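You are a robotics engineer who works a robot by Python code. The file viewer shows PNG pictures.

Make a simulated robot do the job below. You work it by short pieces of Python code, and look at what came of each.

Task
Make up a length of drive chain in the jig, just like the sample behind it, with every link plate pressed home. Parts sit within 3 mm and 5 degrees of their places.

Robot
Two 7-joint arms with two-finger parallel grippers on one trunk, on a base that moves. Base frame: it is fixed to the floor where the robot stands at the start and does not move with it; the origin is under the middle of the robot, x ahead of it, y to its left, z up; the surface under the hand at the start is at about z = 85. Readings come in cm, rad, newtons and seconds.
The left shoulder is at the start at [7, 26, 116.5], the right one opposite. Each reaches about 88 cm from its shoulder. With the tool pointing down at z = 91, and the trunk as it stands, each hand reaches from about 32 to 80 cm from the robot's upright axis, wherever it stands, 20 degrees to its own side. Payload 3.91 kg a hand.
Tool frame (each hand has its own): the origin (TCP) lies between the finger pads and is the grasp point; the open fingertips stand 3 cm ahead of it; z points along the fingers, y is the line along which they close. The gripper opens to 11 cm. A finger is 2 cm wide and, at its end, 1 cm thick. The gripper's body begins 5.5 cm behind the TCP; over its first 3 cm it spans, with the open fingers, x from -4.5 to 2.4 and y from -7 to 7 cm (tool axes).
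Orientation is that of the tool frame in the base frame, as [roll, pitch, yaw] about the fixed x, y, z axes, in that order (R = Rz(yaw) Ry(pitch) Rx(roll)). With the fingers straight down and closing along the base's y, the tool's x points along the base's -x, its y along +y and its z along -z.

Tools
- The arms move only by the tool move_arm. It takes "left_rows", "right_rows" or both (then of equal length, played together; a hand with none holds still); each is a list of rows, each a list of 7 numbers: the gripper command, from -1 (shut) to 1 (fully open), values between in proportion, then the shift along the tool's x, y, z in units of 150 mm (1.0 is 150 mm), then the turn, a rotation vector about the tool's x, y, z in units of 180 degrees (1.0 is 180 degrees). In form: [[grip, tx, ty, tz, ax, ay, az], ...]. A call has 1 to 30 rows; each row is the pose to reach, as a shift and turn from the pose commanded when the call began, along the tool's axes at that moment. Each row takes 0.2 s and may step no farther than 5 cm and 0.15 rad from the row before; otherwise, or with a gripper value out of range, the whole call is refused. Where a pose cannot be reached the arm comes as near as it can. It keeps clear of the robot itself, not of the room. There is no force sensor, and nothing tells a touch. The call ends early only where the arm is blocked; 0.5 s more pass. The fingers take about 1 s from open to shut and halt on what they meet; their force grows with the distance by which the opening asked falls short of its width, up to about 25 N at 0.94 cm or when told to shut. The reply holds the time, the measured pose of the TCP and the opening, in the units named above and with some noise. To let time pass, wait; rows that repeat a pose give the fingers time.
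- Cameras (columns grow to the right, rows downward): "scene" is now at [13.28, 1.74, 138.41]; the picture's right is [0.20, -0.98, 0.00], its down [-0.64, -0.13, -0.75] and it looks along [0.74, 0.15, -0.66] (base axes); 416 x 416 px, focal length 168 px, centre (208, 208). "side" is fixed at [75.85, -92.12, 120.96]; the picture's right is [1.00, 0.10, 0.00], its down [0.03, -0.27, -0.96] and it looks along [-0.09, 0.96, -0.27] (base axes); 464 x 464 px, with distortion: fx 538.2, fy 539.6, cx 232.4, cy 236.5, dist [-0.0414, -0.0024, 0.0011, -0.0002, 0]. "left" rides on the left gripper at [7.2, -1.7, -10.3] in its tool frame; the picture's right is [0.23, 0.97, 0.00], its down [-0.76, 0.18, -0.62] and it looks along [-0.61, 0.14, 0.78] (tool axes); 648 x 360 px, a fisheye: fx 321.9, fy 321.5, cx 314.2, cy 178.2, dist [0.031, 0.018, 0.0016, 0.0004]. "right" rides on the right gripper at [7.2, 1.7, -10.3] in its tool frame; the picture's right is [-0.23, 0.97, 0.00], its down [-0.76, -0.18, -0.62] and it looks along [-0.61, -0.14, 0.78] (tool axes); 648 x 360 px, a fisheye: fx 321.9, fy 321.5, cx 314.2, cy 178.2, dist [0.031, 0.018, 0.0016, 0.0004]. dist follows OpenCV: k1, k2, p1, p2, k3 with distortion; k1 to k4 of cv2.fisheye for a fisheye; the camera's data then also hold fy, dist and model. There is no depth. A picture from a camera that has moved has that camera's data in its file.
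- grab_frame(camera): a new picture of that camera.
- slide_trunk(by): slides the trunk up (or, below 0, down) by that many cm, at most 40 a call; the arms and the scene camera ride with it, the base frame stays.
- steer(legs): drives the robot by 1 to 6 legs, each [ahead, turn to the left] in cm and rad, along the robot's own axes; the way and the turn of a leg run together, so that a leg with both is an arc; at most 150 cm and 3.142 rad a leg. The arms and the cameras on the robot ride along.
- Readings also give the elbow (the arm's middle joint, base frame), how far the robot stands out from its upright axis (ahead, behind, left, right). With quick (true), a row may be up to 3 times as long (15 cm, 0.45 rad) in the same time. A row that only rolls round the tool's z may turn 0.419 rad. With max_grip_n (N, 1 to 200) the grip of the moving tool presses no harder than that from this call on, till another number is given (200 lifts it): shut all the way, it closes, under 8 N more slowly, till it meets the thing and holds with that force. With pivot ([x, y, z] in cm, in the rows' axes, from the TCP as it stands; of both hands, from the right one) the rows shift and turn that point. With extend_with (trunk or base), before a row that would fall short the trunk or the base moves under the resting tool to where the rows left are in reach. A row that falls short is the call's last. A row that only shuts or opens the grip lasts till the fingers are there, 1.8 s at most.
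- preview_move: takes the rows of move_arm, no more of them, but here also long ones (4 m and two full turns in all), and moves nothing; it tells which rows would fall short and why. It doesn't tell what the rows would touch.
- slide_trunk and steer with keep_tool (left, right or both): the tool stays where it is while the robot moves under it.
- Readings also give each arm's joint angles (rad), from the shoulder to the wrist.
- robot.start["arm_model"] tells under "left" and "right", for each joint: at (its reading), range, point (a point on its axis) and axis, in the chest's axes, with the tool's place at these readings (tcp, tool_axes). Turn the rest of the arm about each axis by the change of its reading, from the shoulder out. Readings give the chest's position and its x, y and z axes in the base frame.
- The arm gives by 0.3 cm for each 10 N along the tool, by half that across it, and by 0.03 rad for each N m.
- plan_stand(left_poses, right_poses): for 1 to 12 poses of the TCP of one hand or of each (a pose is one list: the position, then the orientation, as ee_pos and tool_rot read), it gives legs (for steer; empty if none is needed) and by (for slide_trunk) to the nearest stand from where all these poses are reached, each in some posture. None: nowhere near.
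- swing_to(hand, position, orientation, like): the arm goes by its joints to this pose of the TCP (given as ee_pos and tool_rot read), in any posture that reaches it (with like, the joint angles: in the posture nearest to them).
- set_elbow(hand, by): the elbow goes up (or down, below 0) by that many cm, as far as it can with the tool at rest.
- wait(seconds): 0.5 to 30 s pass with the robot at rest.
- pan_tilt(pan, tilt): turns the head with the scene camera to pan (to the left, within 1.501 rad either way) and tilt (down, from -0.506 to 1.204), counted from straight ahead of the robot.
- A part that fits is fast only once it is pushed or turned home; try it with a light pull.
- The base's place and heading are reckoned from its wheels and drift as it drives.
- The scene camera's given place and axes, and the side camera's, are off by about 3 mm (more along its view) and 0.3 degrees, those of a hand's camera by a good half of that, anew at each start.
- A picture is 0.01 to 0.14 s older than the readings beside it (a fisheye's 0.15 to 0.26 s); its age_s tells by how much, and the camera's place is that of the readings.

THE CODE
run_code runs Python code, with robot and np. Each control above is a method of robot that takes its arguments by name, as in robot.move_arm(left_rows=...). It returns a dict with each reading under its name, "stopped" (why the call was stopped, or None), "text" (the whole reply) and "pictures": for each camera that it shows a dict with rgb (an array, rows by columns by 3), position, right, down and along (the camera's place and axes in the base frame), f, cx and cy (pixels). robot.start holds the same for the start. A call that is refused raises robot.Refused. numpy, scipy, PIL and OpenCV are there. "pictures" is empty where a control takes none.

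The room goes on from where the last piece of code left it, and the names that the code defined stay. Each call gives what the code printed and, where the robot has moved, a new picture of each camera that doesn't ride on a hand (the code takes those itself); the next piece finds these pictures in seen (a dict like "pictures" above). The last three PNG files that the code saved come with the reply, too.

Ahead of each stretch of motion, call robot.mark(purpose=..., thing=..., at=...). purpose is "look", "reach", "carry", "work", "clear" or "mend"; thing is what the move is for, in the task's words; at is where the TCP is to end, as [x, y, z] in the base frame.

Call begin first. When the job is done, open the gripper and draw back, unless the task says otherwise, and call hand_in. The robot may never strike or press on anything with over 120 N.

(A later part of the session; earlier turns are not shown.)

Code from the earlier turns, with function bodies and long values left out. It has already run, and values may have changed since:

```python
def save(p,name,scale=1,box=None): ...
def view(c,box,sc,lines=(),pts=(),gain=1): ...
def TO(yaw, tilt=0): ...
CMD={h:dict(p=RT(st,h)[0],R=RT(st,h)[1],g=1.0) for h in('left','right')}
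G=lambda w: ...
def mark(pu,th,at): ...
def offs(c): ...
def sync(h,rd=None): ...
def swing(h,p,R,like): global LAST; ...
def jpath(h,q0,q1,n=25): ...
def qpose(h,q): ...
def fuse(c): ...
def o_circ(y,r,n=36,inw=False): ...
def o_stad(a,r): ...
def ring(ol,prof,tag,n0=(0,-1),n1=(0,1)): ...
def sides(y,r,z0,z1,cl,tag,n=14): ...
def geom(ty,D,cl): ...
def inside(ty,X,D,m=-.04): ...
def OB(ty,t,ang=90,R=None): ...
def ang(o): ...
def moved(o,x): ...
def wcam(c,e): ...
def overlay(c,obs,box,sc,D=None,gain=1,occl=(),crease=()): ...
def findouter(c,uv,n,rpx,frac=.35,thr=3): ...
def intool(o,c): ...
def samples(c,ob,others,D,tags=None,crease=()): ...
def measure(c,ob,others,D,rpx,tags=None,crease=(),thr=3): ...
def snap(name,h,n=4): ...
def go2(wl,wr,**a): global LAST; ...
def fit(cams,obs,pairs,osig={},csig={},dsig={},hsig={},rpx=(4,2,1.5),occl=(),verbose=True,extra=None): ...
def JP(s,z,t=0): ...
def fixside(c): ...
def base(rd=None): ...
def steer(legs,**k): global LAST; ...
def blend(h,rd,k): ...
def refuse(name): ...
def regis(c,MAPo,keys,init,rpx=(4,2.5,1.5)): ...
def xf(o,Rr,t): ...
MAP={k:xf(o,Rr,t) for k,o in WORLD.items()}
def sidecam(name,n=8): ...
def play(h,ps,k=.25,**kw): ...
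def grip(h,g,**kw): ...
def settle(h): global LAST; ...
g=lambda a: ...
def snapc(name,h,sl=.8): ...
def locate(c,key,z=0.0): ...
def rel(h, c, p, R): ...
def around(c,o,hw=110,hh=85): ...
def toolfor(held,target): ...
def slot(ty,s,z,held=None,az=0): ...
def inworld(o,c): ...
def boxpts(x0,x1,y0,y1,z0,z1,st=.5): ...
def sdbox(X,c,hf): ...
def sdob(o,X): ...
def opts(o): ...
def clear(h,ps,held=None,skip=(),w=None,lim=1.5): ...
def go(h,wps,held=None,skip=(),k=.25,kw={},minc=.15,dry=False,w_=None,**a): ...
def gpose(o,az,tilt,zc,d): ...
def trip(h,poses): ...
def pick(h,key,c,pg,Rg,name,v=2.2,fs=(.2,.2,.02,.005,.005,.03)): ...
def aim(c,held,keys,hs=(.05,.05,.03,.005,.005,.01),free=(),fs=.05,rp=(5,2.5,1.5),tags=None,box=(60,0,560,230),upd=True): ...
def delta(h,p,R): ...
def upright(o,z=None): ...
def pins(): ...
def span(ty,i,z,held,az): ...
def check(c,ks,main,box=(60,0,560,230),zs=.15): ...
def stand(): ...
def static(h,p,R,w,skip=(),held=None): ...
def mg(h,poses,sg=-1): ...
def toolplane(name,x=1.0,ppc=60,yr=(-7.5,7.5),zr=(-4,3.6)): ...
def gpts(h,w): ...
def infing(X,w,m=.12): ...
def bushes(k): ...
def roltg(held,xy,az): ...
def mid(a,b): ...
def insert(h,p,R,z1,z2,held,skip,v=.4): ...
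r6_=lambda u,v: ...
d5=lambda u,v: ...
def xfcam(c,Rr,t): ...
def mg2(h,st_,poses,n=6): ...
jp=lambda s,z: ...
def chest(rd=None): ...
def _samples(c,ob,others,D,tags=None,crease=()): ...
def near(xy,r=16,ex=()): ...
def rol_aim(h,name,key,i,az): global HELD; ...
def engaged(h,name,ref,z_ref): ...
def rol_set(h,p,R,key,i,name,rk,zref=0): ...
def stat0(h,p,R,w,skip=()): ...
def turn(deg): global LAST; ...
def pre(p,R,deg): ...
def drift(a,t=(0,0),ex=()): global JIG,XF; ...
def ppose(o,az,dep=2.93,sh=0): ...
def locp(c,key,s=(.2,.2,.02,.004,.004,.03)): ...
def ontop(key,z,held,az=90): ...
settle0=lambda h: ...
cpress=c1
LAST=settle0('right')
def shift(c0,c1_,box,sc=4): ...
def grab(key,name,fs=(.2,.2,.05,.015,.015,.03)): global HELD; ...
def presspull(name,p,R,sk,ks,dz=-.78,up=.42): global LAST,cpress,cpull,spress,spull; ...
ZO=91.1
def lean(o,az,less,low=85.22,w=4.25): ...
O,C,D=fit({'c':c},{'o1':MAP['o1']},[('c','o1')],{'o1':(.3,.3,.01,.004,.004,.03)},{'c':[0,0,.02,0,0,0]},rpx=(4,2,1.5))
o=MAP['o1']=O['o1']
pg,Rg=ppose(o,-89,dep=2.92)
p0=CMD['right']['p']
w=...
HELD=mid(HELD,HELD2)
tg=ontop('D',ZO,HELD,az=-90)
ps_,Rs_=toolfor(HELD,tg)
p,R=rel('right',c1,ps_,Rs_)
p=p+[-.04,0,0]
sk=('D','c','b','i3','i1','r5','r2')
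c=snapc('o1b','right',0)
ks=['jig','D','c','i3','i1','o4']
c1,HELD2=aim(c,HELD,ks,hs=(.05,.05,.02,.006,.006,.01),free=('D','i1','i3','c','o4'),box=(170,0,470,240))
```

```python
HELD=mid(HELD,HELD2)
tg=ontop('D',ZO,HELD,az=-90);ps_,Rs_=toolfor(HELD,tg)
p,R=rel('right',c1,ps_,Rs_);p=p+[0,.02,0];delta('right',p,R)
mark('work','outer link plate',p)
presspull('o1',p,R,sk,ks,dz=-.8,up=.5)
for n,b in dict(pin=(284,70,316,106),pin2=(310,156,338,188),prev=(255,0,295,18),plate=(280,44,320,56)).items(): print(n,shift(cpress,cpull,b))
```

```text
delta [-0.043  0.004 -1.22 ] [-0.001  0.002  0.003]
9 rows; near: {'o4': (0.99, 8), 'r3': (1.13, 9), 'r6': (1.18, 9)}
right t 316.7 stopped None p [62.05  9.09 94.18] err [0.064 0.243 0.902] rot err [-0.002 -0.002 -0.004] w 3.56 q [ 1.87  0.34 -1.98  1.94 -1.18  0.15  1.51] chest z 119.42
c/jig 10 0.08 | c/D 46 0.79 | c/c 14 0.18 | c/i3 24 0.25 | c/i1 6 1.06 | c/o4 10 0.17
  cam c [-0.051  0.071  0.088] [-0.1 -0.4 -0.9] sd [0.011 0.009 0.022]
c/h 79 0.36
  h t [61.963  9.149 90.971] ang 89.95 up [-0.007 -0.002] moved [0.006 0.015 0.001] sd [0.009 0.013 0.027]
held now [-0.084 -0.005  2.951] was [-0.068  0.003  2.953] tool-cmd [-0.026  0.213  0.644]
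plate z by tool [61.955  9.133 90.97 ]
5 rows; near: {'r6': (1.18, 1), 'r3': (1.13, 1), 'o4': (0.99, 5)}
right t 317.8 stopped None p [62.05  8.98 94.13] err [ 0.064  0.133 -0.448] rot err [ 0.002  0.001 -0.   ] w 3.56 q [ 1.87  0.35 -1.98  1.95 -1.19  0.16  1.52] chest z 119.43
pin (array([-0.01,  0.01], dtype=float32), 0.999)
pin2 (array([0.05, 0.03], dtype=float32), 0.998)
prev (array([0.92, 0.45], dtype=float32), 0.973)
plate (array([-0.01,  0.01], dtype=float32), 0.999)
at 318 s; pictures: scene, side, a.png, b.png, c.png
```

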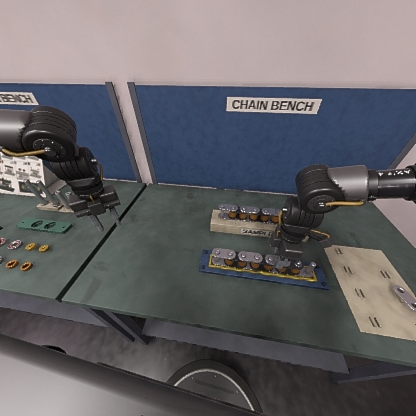

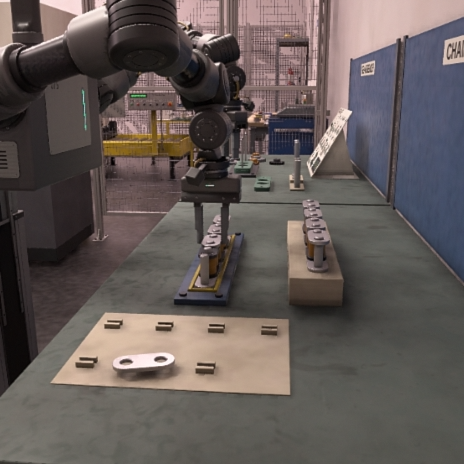

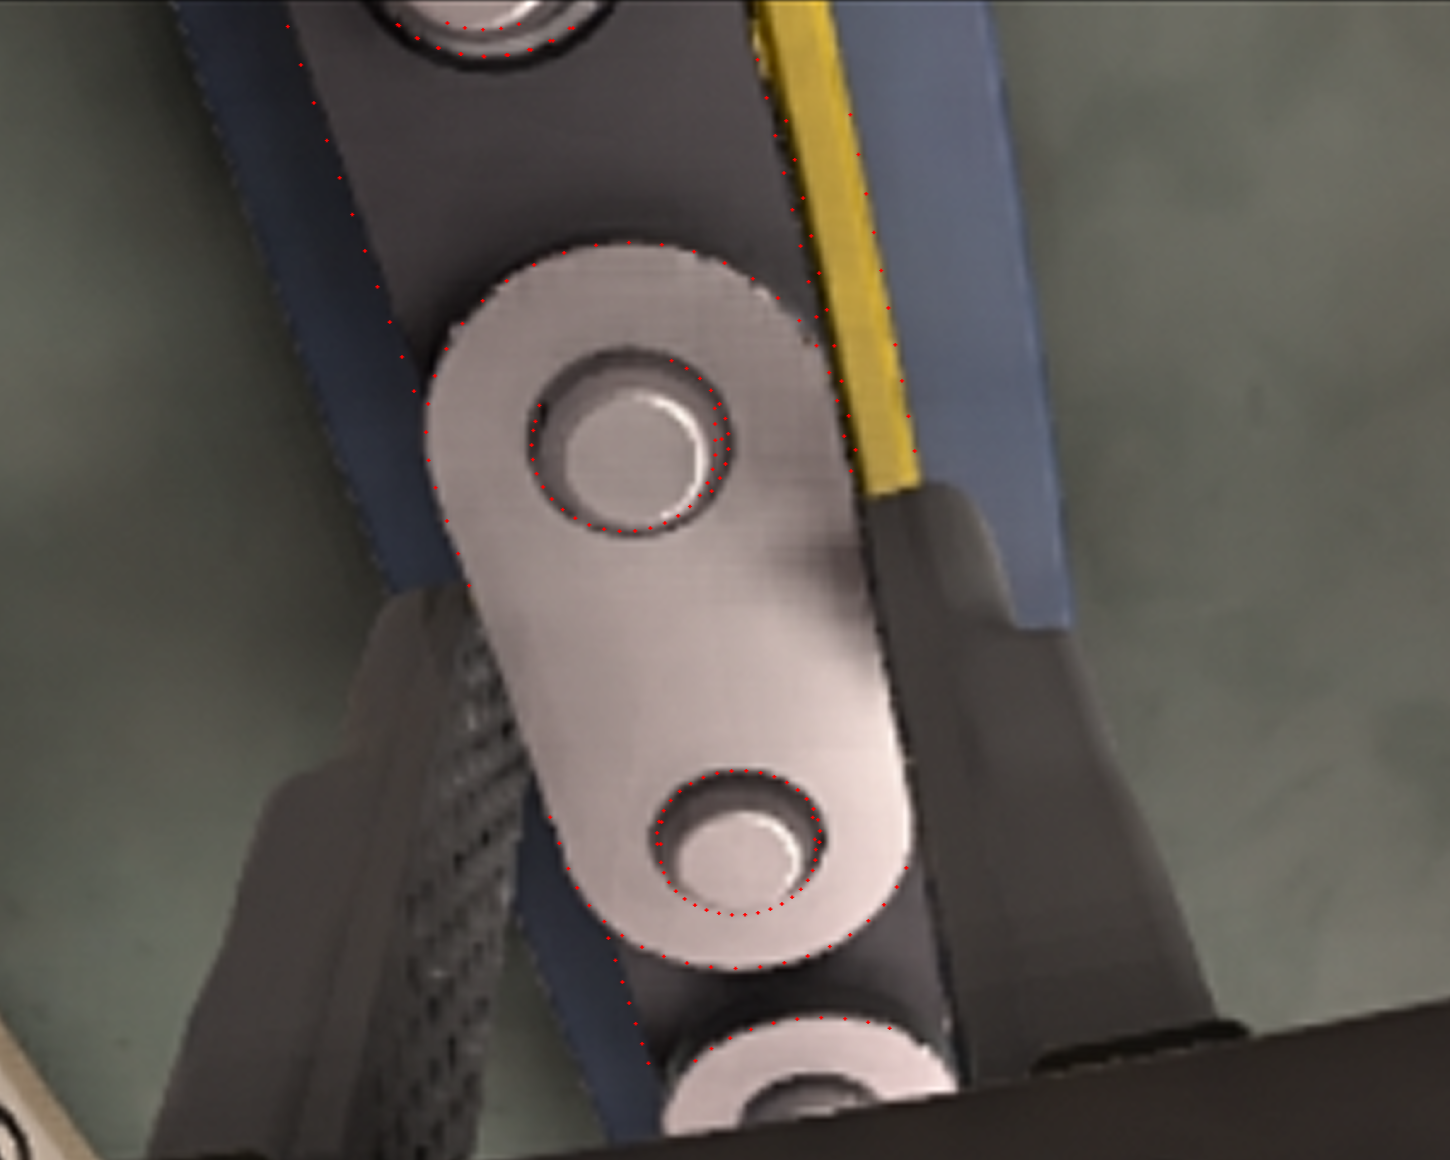

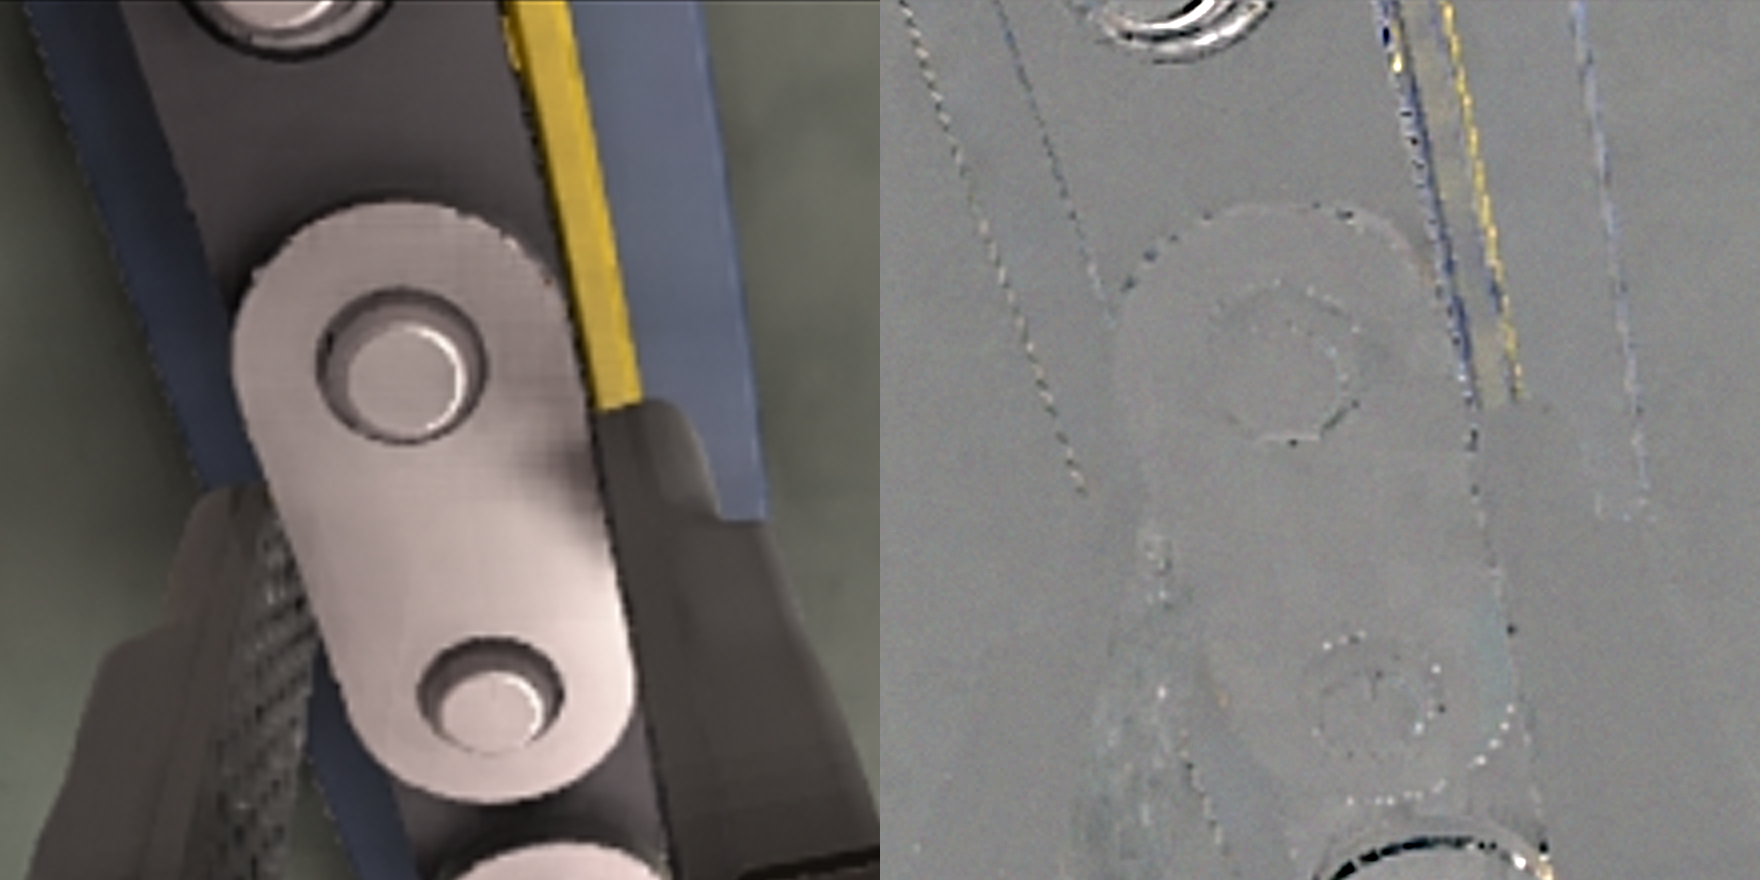

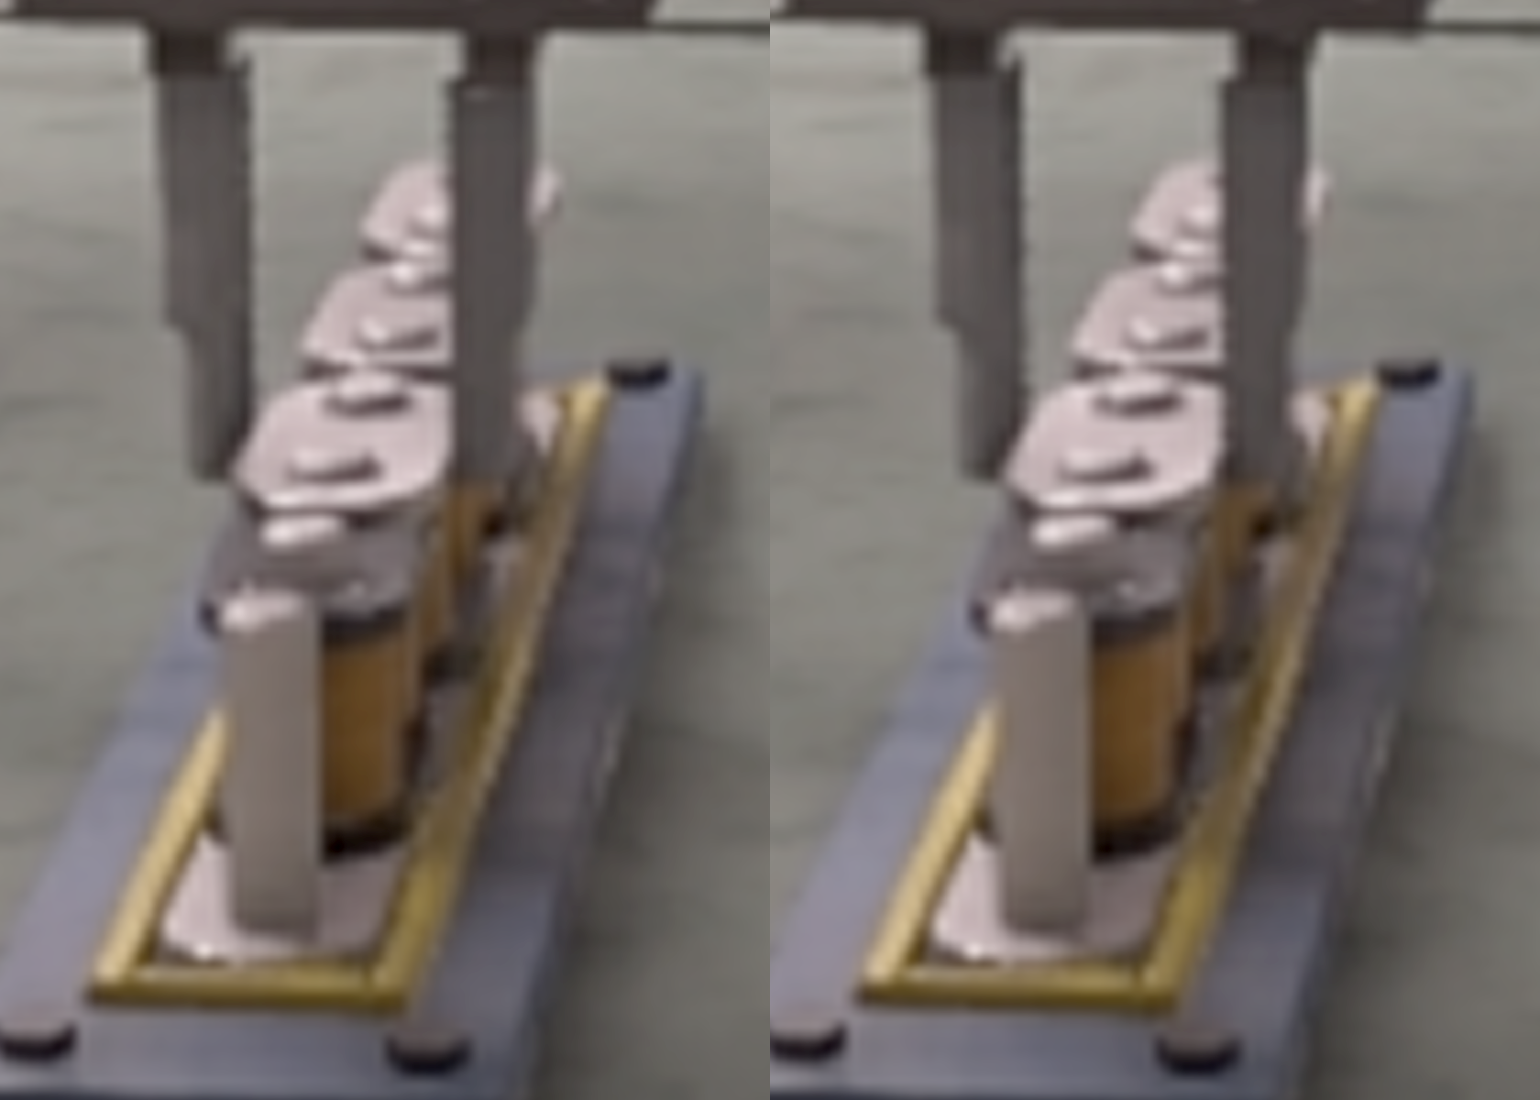

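```python
mark('clear','outer link plate',p+[0,0,3.2])
go('right',[dict(p=p+[0,0,-.12],v=.6)],HELD,sk,k=0)
grip('right',G(4.6))
MAP['o1']=ontop('D',ZO,HELD)
o=MAP['o2'];pg,Rg=ppose(o,-165,dep=3.1)
mark('reach','outer link plate',pg)
w=[dict(p=p+[0,0,3.0],v=2.5),dict(p=[61.5,1,99],R=TO(-103)),dict(p=pg+[.5,6,6.5],R=TO(-157)),dict(p=pg+[0,0,4.0],R=Rg),dict(p=pg+[0,0,2.0],v=1.3)]
go('right',w,skip=('o1',),w=.14)
settle('right')
c=snapc('o2h','right',0)
O,C,D=fit({'c':c},{'o2':MAP['o2']},[('c','o2')],{'o2':(.3,.3,.01,.006,.006,.03)},{'c':[0,0,.02,0,0,0]},rpx=(4,2,1.5));o=MAP['o2']=O['o2'];c1=C['c']
save(overlay(c1,[o],around(c,o),6),'a.png')
```

```text
3 rows; near: {'o4': (0.99, 3), 'r3': (1.3, 3), 'r6': (1.38, 3)}
right t 318.6 stopped None p [62.02  9.   94.11] err [0.034 0.153 0.152] rot err [-0.    -0.005 -0.002] w 3.56 q [ 1.87  0.35 -1.98  1.95 -1.19  0.15  1.52] chest z 119.55
right t 319.2 stopped None p [61.9   8.78 94.08] err [-0.086 -0.067  0.122] rot err [ 0.002 -0.005 -0.004] w 4.54 q [ 1.86  0.35 -1.98  1.95 -1.19  0.15  1.52] chest z 119.5
15 rows; near: {'c': (1.46, 1), 'r2': (1.46, 1), 'i1': (0.85, 1), 'i3': (0.79, 1)}
right t 322.6 stopped None p [ 58.14 -30.17  91.08] err [-0.131  0.019 -0.1  ] rot err [-0.002 -0.003 -0.002] w 4.54 q [ 1.95  1.15 -2.2   1.66 -1.28  0.12  1.73] chest z 119.19
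c/o2 140 0.29
  o2 t [ 58.228 -30.311  86.076] ang -164.57 up [ 0.004 -0.   ] moved [-0.04  -0.122 -0.004] sd [0.01  0.006 0.01 ]
  cam c [0.    0.    0.017] [0. 0. 0.] sd [0.    0.    0.018]
at 323 s; pictures: scene, side, a.png
```

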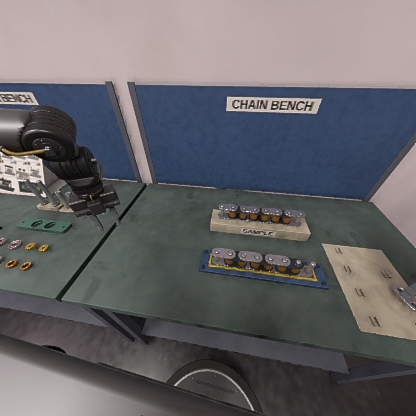

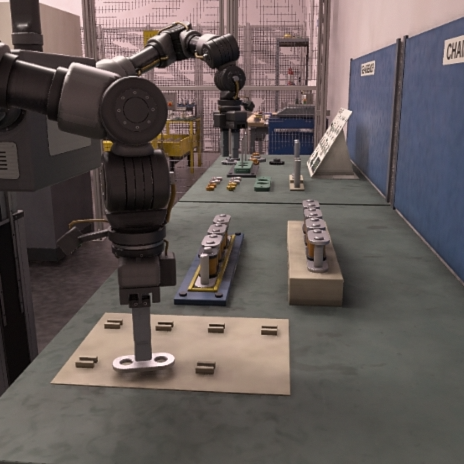

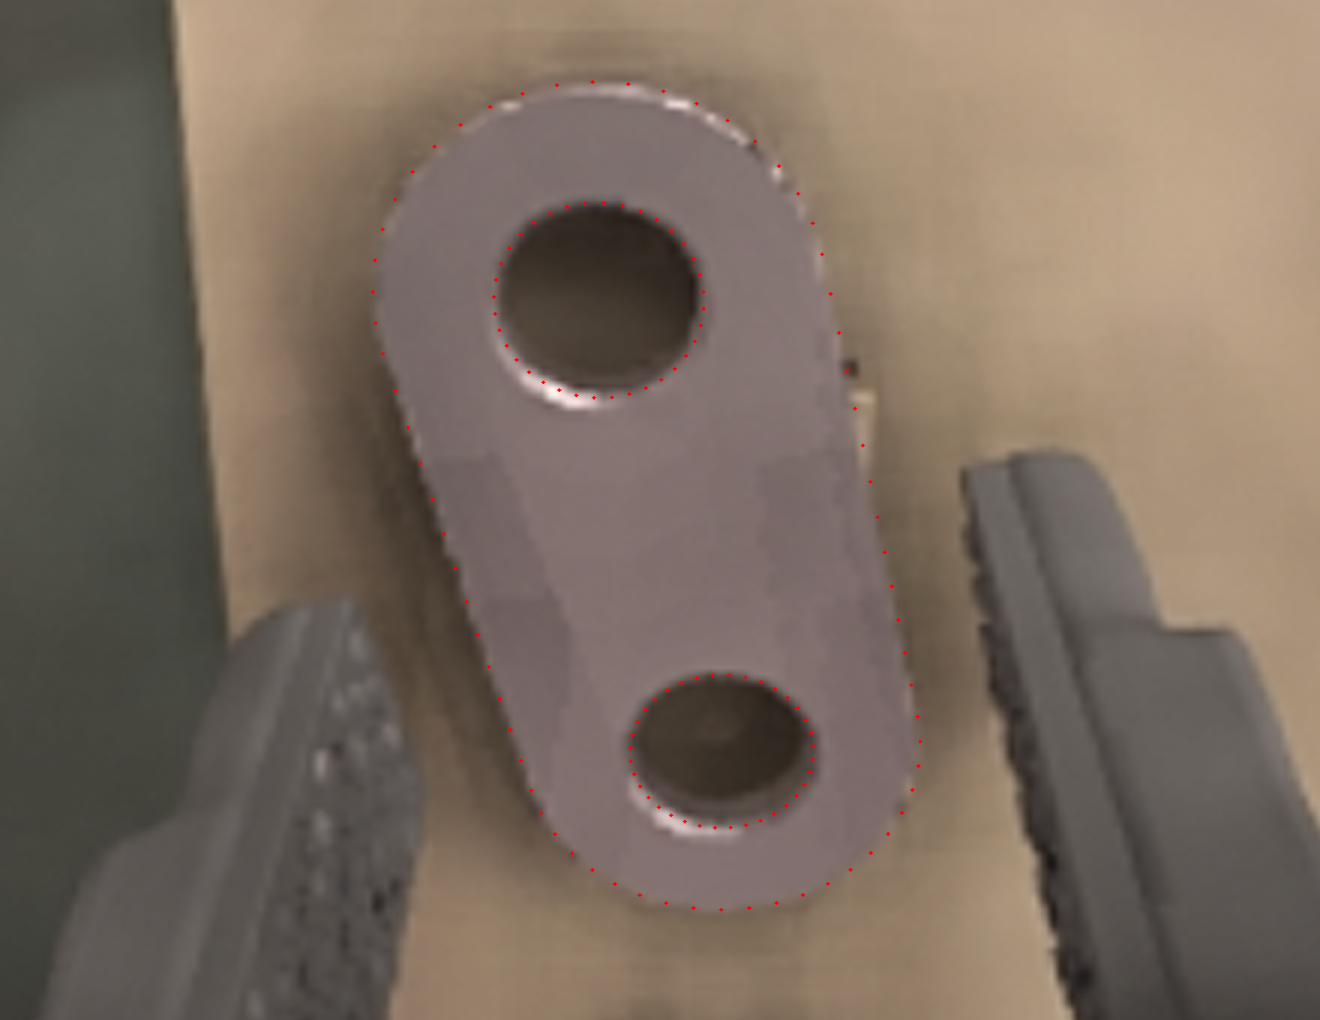

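```python
pg,Rg=ppose(o,-165,dep=3.1)
p,R=rel('right',c1,pg,Rg);delta('right',p,R)
go('right',[dict(p=p-R[:,2]*.9,R=R,v=1.2),dict(p=p,v=.8)],skip=('o2',),minc=.1)
grab('o2','o2g',fs=(.2,.2,.03,.006,.006,.03))
assert 3.45<LAST['right_grip_width']<3.61 and np.linalg.norm(HELD['t']-[0,0,3.1])<.2
MAP.pop('o2')
tg=ontop('B',ZO,HELD,az=-90);p,R=toolfor(HELD,tg)
mark('carry','outer link plate',p)
p0=CMD['right']['p']
w=[dict(p=p0+[0,0,1.8],v=1.8),dict(p=p0+[1,8,6.5],R=TO(-143)),dict(p=p+[-.5,-5,4.9],R=TO(-97)),dict(p=p+[0,0,4.1],R=R,v=3),dict(p=p+[0,0,1.9],v=.9)]
go('right',w,HELD,w=.14)
settle('right')
c=snapc('o2a','right',0)
ks=['jig','B','D','c','i3','o1']
c1,HELD2=aim(c,HELD,ks,hs=(.05,.05,.02,.006,.006,.01),free=('B','D','i3','c','o1'),box=(120,0,520,240))
```

```text
delta [ 0.039 -0.156 -1.968] [0.002 0.006 0.001]
4 rows; near: {'table': (1.16, 4)}
right t 324.2 stopped None p [ 58.23 -30.18  89.36] err [-0.031  0.155  0.188] rot err [ 0.001 -0.004  0.   ] w 4.54 q [ 1.9   1.15 -2.2   1.64 -1.24  0.12  1.72] chest z 119.19
right t 325.3 stopped None p [ 58.2  -30.22  89.34] err [-0.053  0.076  0.121] rot err [ 0.004  0.005 -0.002] w 3.56 q [ 1.9   1.14 -2.2   1.63 -1.24  0.12  1.72] chest z 119.18
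c/o2 120 0.37
  o2 t [ 58.266 -30.232  86.06 ] ang -164.76 up [ 0.004 -0.001] moved [ 0.038  0.079 -0.016] sd [0.014 0.006 0.027]
  cam c [0.    0.    0.044] [0. 0. 0.] sd [0.    0.    0.033]
held [-0.047 -0.001  3.291] [ 0.003  0.004 -1.   ] [1.    0.002 0.003]
16 rows; near: {'table': (1.23, 1), 'B': (0.86, 16)}
right t 328.8 stopped None p [62.18  0.01 96.36] err [ 0.116 -0.155  0.069] rot err [ 0.001 -0.001 -0.002] w 3.56 q [ 1.94  0.56 -2.02  1.99 -1.23  0.19  1.35] chest z 119.29
c/jig 23 0.13 | c/B 45 0.18 | c/D 21 0.54 | c/c 1 0.35 | c/i3 0 -1.00 | c/o1 20 0.56
  B t [62.085  0.188 86.25 ] ang -89.91 up [0. 0.] moved [ 0.032 -0.016  0.   ] sd [0.018 0.017 0.   ]
  D t [61.925  8.951 86.25 ] ang 90.35 up [0. 0.] moved [-0.031 -0.025  0.   ] sd [0.031 0.035 0.   ]
  i3 t [62.014  4.59  90.5  ] ang -89.21 up [0. 0.] moved [ 0. -0.  0.] sd [0.05 0.05 0.  ]
  c t [62.027  4.598 86.81 ] ang 91.01 up [0. 0.] moved [ 0.012 -0.015  0.   ] sd [0.046 0.044 0.   ]
  o1 t [61.986  9.032 91.1  ] ang -89.50 up [0. 0.] moved [0.03  0.057 0.   ] sd [0.03  0.037 0.   ]
  cam c [-0.095  0.043  0.006] [-0.   1.7  0.9] sd [0.025 0.029 0.033]
c/h 119 0.39
  h t [62.026  0.147 93.066] ang -90.28 up [-0.001 -0.002] moved [-0.013 -0.013 -0.003] sd [0.006 0.011 0.017]
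held now [-0.035  0.011  3.294] was [-0.047 -0.001  3.291] tool-cmd [-0.054  0.015  0.038]
at 329 s; pictures: scene, side, a.png
```

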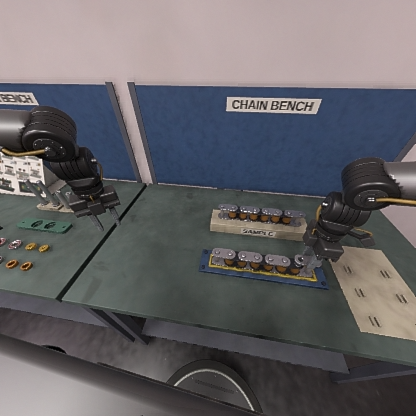

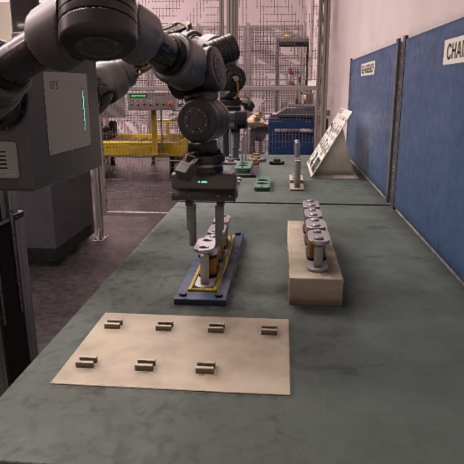

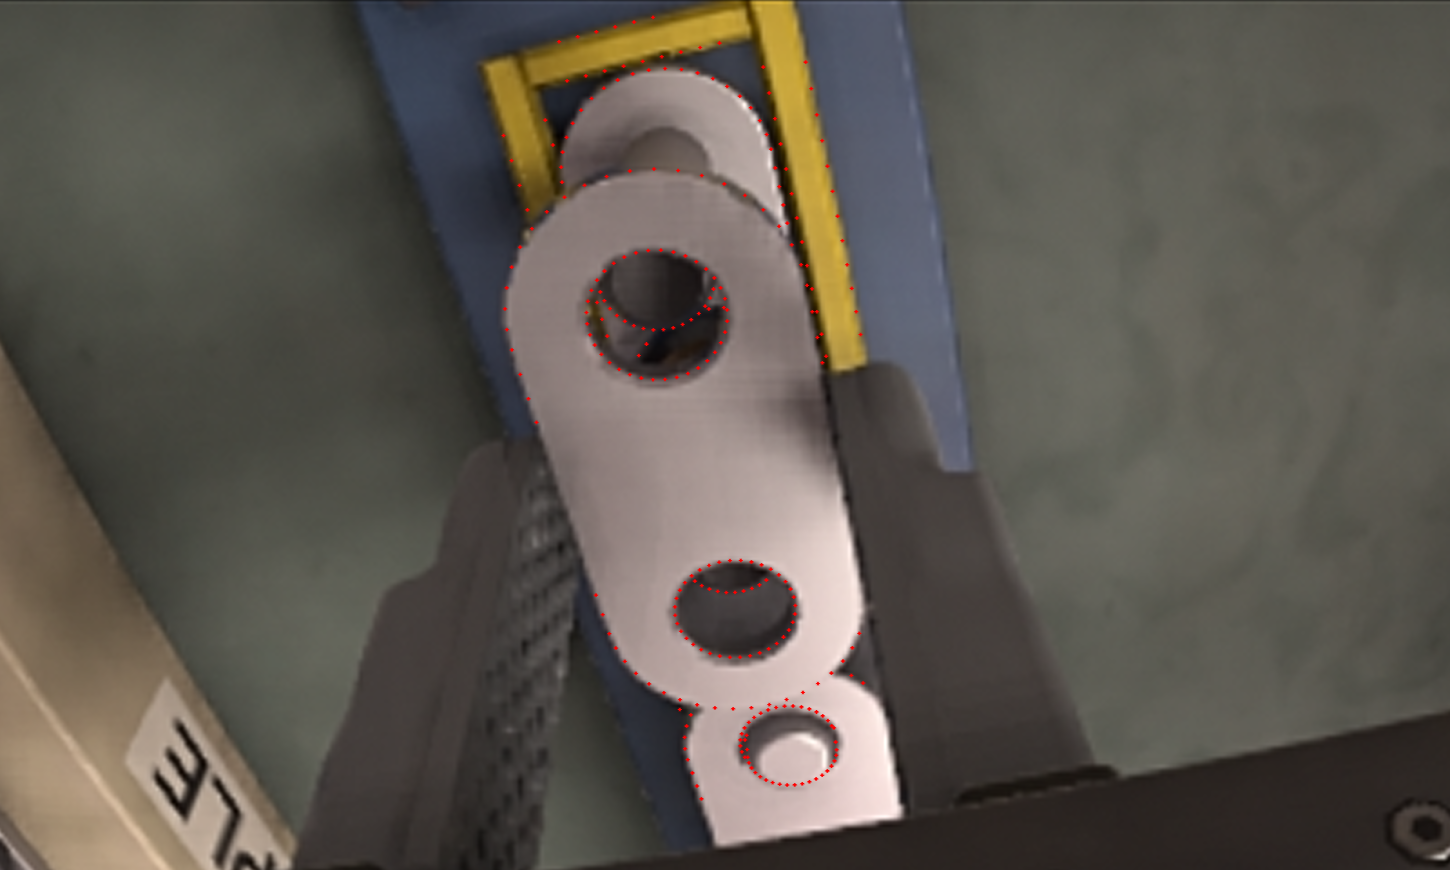

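```python
HELD=mid(HELD,HELD2)
tg=ontop('B',ZO,HELD,az=-90);ps_,Rs_=toolfor(HELD,tg)
p,R=rel('right',c1,ps_,Rs_);p=p+[-.04,0,0];delta('right',p,R)
sk=('B','c','i3','r3')
insert('right',p,R,1.75,1.25,HELD,sk,v=.3)
settle('right')
c=snapc('o2b','right',0)
ks=['jig','B','o1']
c1,HELD2=aim(c,HELD,ks,hs=(.05,.05,.02,.006,.006,.01),free=('B','o1'),box=(170,0,470,240))
HELD=mid(HELD,HELD2)
tg=ontop('B',ZO,HELD,az=-90);ps_,Rs_=toolfor(HELD,tg)
p,R=rel('right',c1,ps_,Rs_);delta('right',p,R)
assert np.linalg.norm((p-CMD['right']['p'])[:2])<.13
mark('work','outer link plate',p)
presspull('o2',p,R,sk,ks,dz=-.8,up=.42)
for n,b in dict(pin=(284,68,316,104),pin2=(310,154,338,186),plate=(280,42,320,54)).items(): print(n,shift(cpress,cpull,b))
```

```text
delta [ 0.014  0.04  -1.968] [-0.001  0.     0.005]
4 rows; near: {'o1': (1.08, 4)}
right t 330.4 stopped None p [62.08  0.18 95.68] err [-0.04   0.037  0.075] rot err [0.002 0.001 0.003] w 3.56 q [ 1.93  0.55 -2.04  1.99 -1.2   0.18  1.34] chest z 119.5
c/jig 21 0.19 | c/B 44 0.35 | c/o1 31 0.49
  B t [62.103  0.157 86.25 ] ang -89.71 up [0. 0.] moved [ 0.018 -0.031  0.   ] sd [0.019 0.021 0.   ]
  o1 t [61.99   9.128 91.1  ] ang -89.48 up [0. 0.] moved [0.004 0.096 0.   ] sd [0.033 0.03  0.   ]
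  cam c [ 0.039  0.036 -0.04 ] [-2.7 -0.4  1.7] sd [0.024 0.029 0.033]
c/h 118 0.38
  h t [62.131  0.235 92.307] ang -89.79 up [-0.005 -0.001] moved [-0.014 -0.025  0.003] sd [0.006 0.01  0.017]
held now [-0.017  0.017  3.29 ] was [-0.041  0.005  3.292] tool-cmd [ 0.044  0.078 -0.021]
delta [-0.025 -0.091 -1.205] [0.    0.003 0.001]
9 rows; near: {'o1': (0.96, 5), 'r2': (1.29, 8)}
right t 333.1 stopped None p [62.09  0.17 94.49] err [-0.001  0.104  0.878] rot err [-0.001 -0.007  0.001] w 3.54 q [ 1.91  0.55 -2.05  1.98 -1.19  0.15  1.33] chest z 119.55
c/jig 25 0.14 | c/B 62 0.38 | c/o1 13 0.11
  cam c [0.013 0.011 0.225] [2.3 0.5 0.2] sd [0.011 0.016 0.02 ]
c/h 89 0.37
  h t [62.094  0.174 91.086] ang -89.62 up [-0.005 -0.016] moved [0.023 0.005 0.029] sd [0.007 0.015 0.026]
held now [-0.04  -0.012  3.262] was [-0.029  0.011  3.291] tool-cmd [0.001 0.074 0.736]
plate z by tool [62.071  0.162 91.057]
4 rows; near: {'r2': (1.3, 1), 'o1': (0.99, 2)}
right t 334.4 stopped None p [62.1   0.19 94.43] err [ 0.009  0.124 -0.402] rot err [-0.002  0.004  0.   ] w 3.55 q [ 1.91  0.55 -2.04  1.98 -1.2   0.16  1.33] chest z 119.4
pin (array([0.06, 0.16], dtype=float32), 0.993)
pin2 (array([-0.06,  0.13], dtype=float32), 0.996)
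plate (array([-0.25,  0.06], dtype=float32), 0.974)
at 334 s; pictures: scene, side, a.png, b.png, c.png
```

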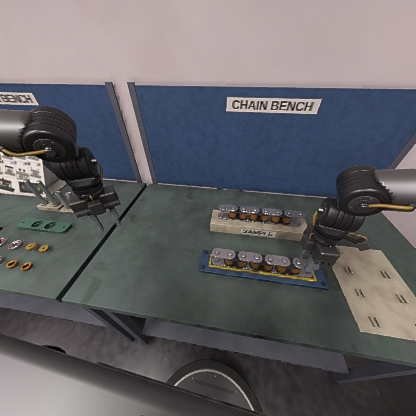

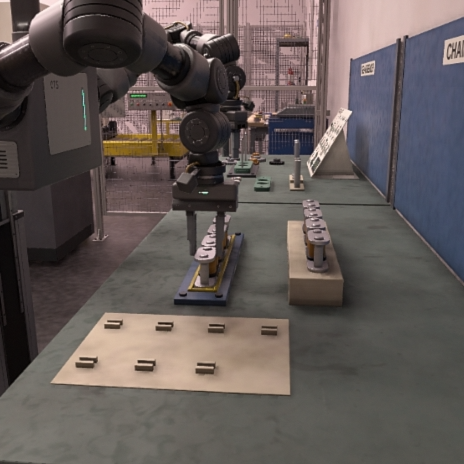

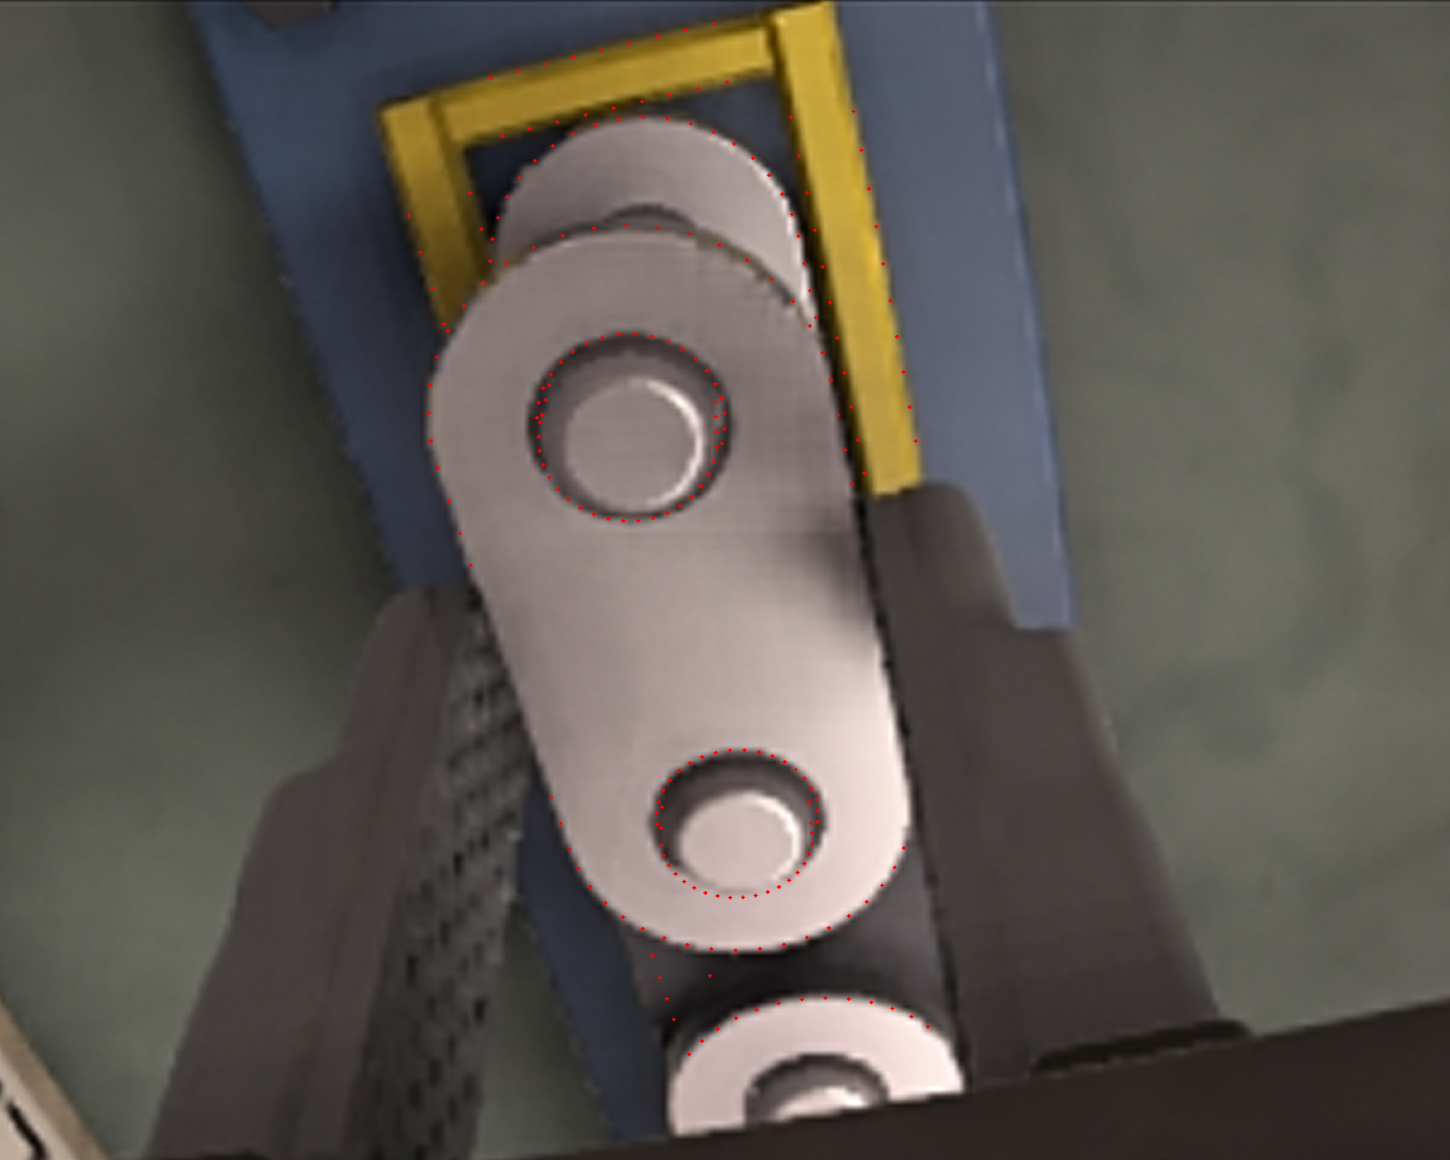

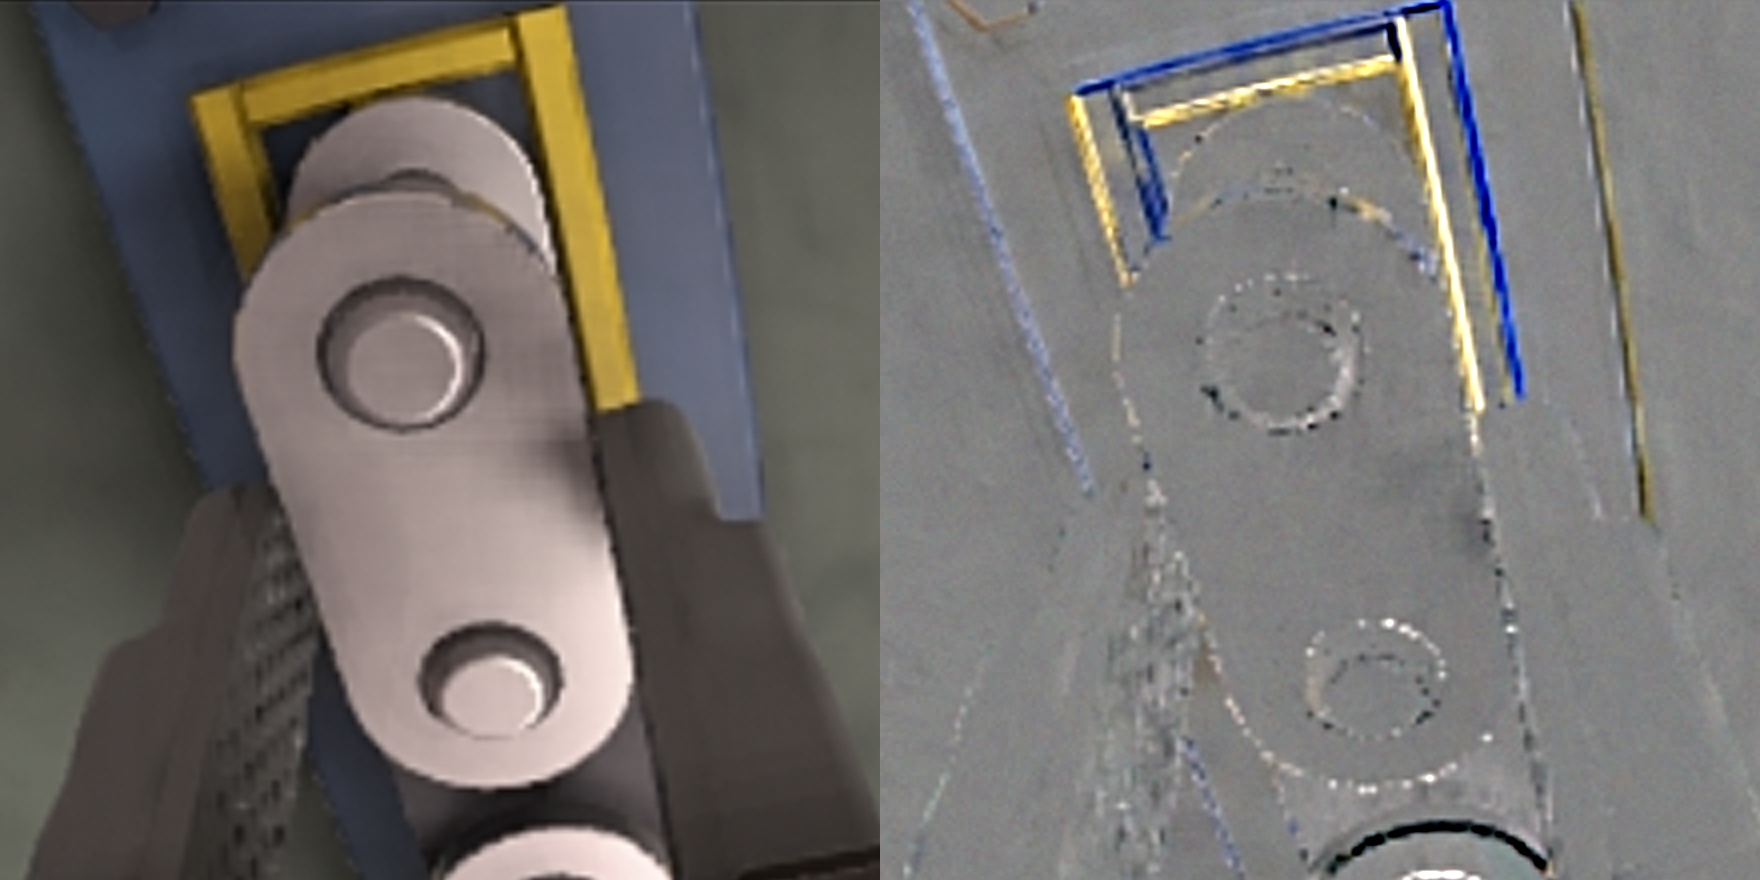

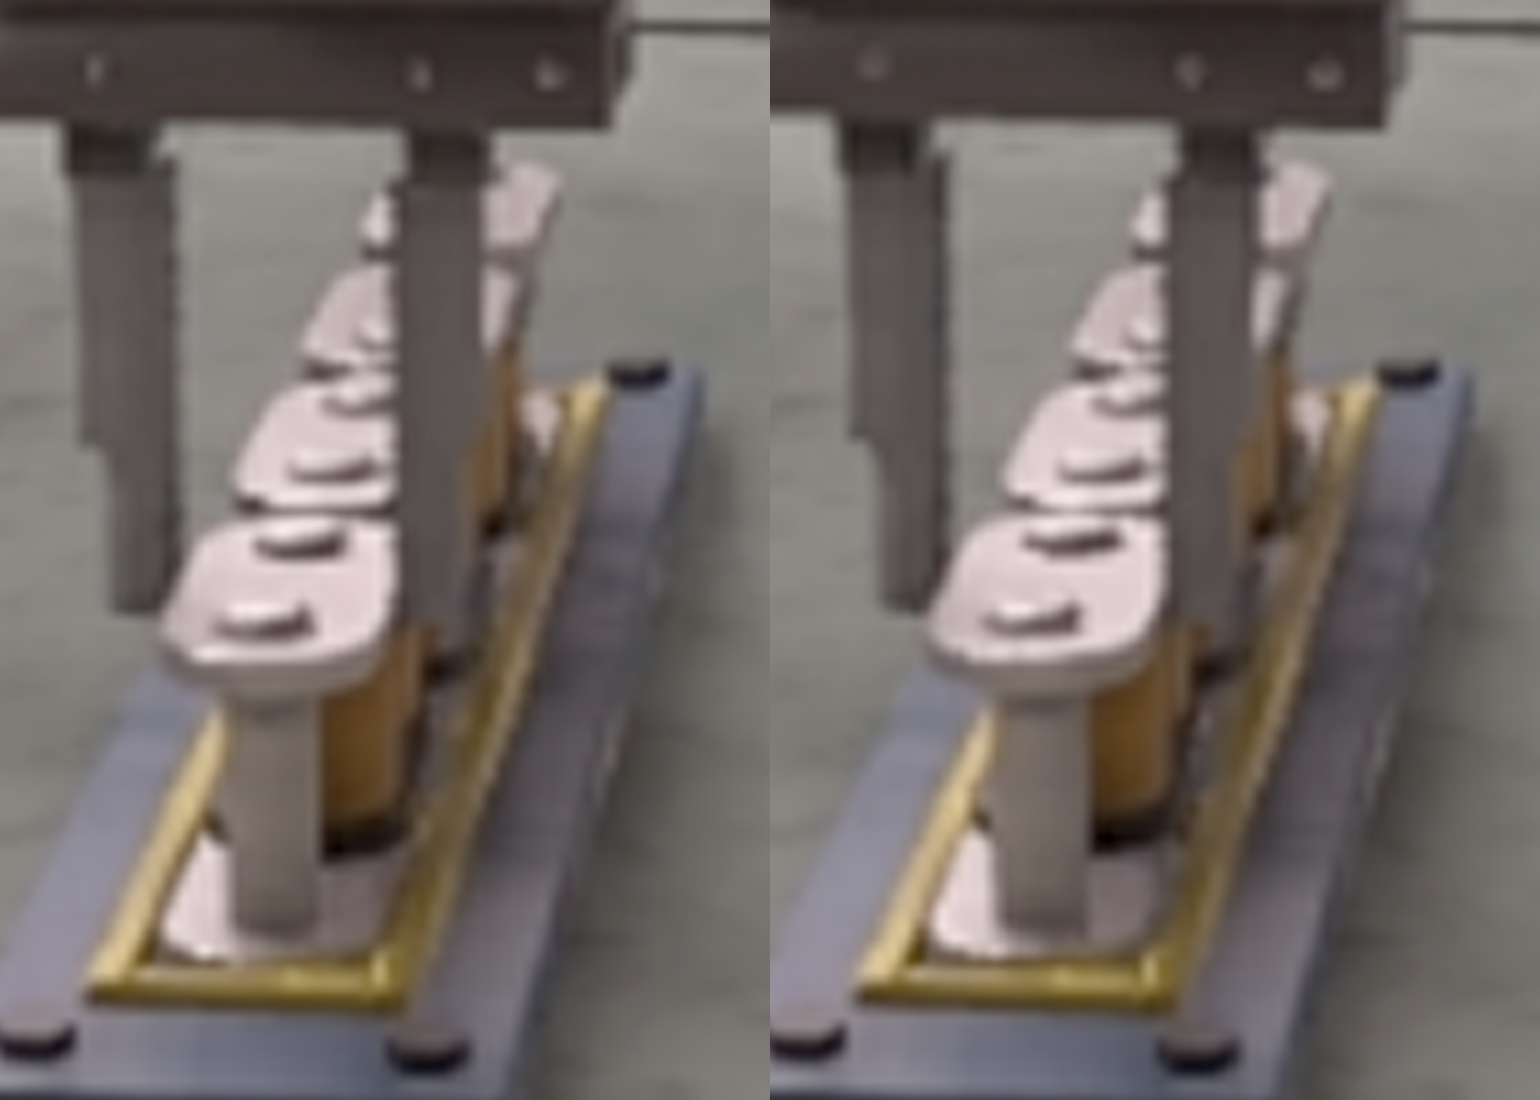

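```python
pe=np.array([56.,-3,105.5])
mark('clear','drive chain',pe)
go('right',[dict(p=p+[0,0,-.15],v=.6)],HELD,sk,k=0)
grip('right',G(5.2))
MAP['o2']=ontop('B',ZO,HELD)
go('right',[dict(p=p+[0,0,3.2],v=2.5),dict(p=pe,g=G(7))],skip=('o2',))
settle('right')
cF=snapc('final_r','right',0);sF=sidecam('final_s');scF=snap('final_sc','scene',8)
save(cF,'a.png',2.4)
save(view(sF,(160,185,360,320),8,gain=1.4),'b.png')
save(view(scF,(190,195,340,300),11,gain=1.3),'c.png')
```

```text
3 rows; near: {'o1': (0.99, 2), 'r2': (1.44, 3)}
right t 335.0 stopped None p [62.02  0.13 94.45] err [-0.071  0.064  0.188] rot err [-0.001 -0.004  0.001] w 3.55 q [ 1.9   0.55 -2.04  1.98 -1.2   0.15  1.33] chest z 119.31
right t 335.7 stopped None p [62.12  0.18 94.26] err [ 0.029  0.114 -0.002] rot err [-0.002  0.001  0.001] w 5.17 q [ 1.9   0.55 -2.05  1.98 -1.2   0.15  1.33] chest z 119.37
6 rows; near: {'i3': (1.24, 1)}
right t 337.5 stopped None p [ 56.01  -2.85 105.3 ] err [ 0.01  0.15 -0.2 ] rot err [-0.002  0.003  0.001] w 7.24 q [ 2.22  0.68 -2.03  2.23 -1.25  0.39  1.43] chest z 119.28
at 338 s; pictures: scene, side, a.png, b.png, c.png
```

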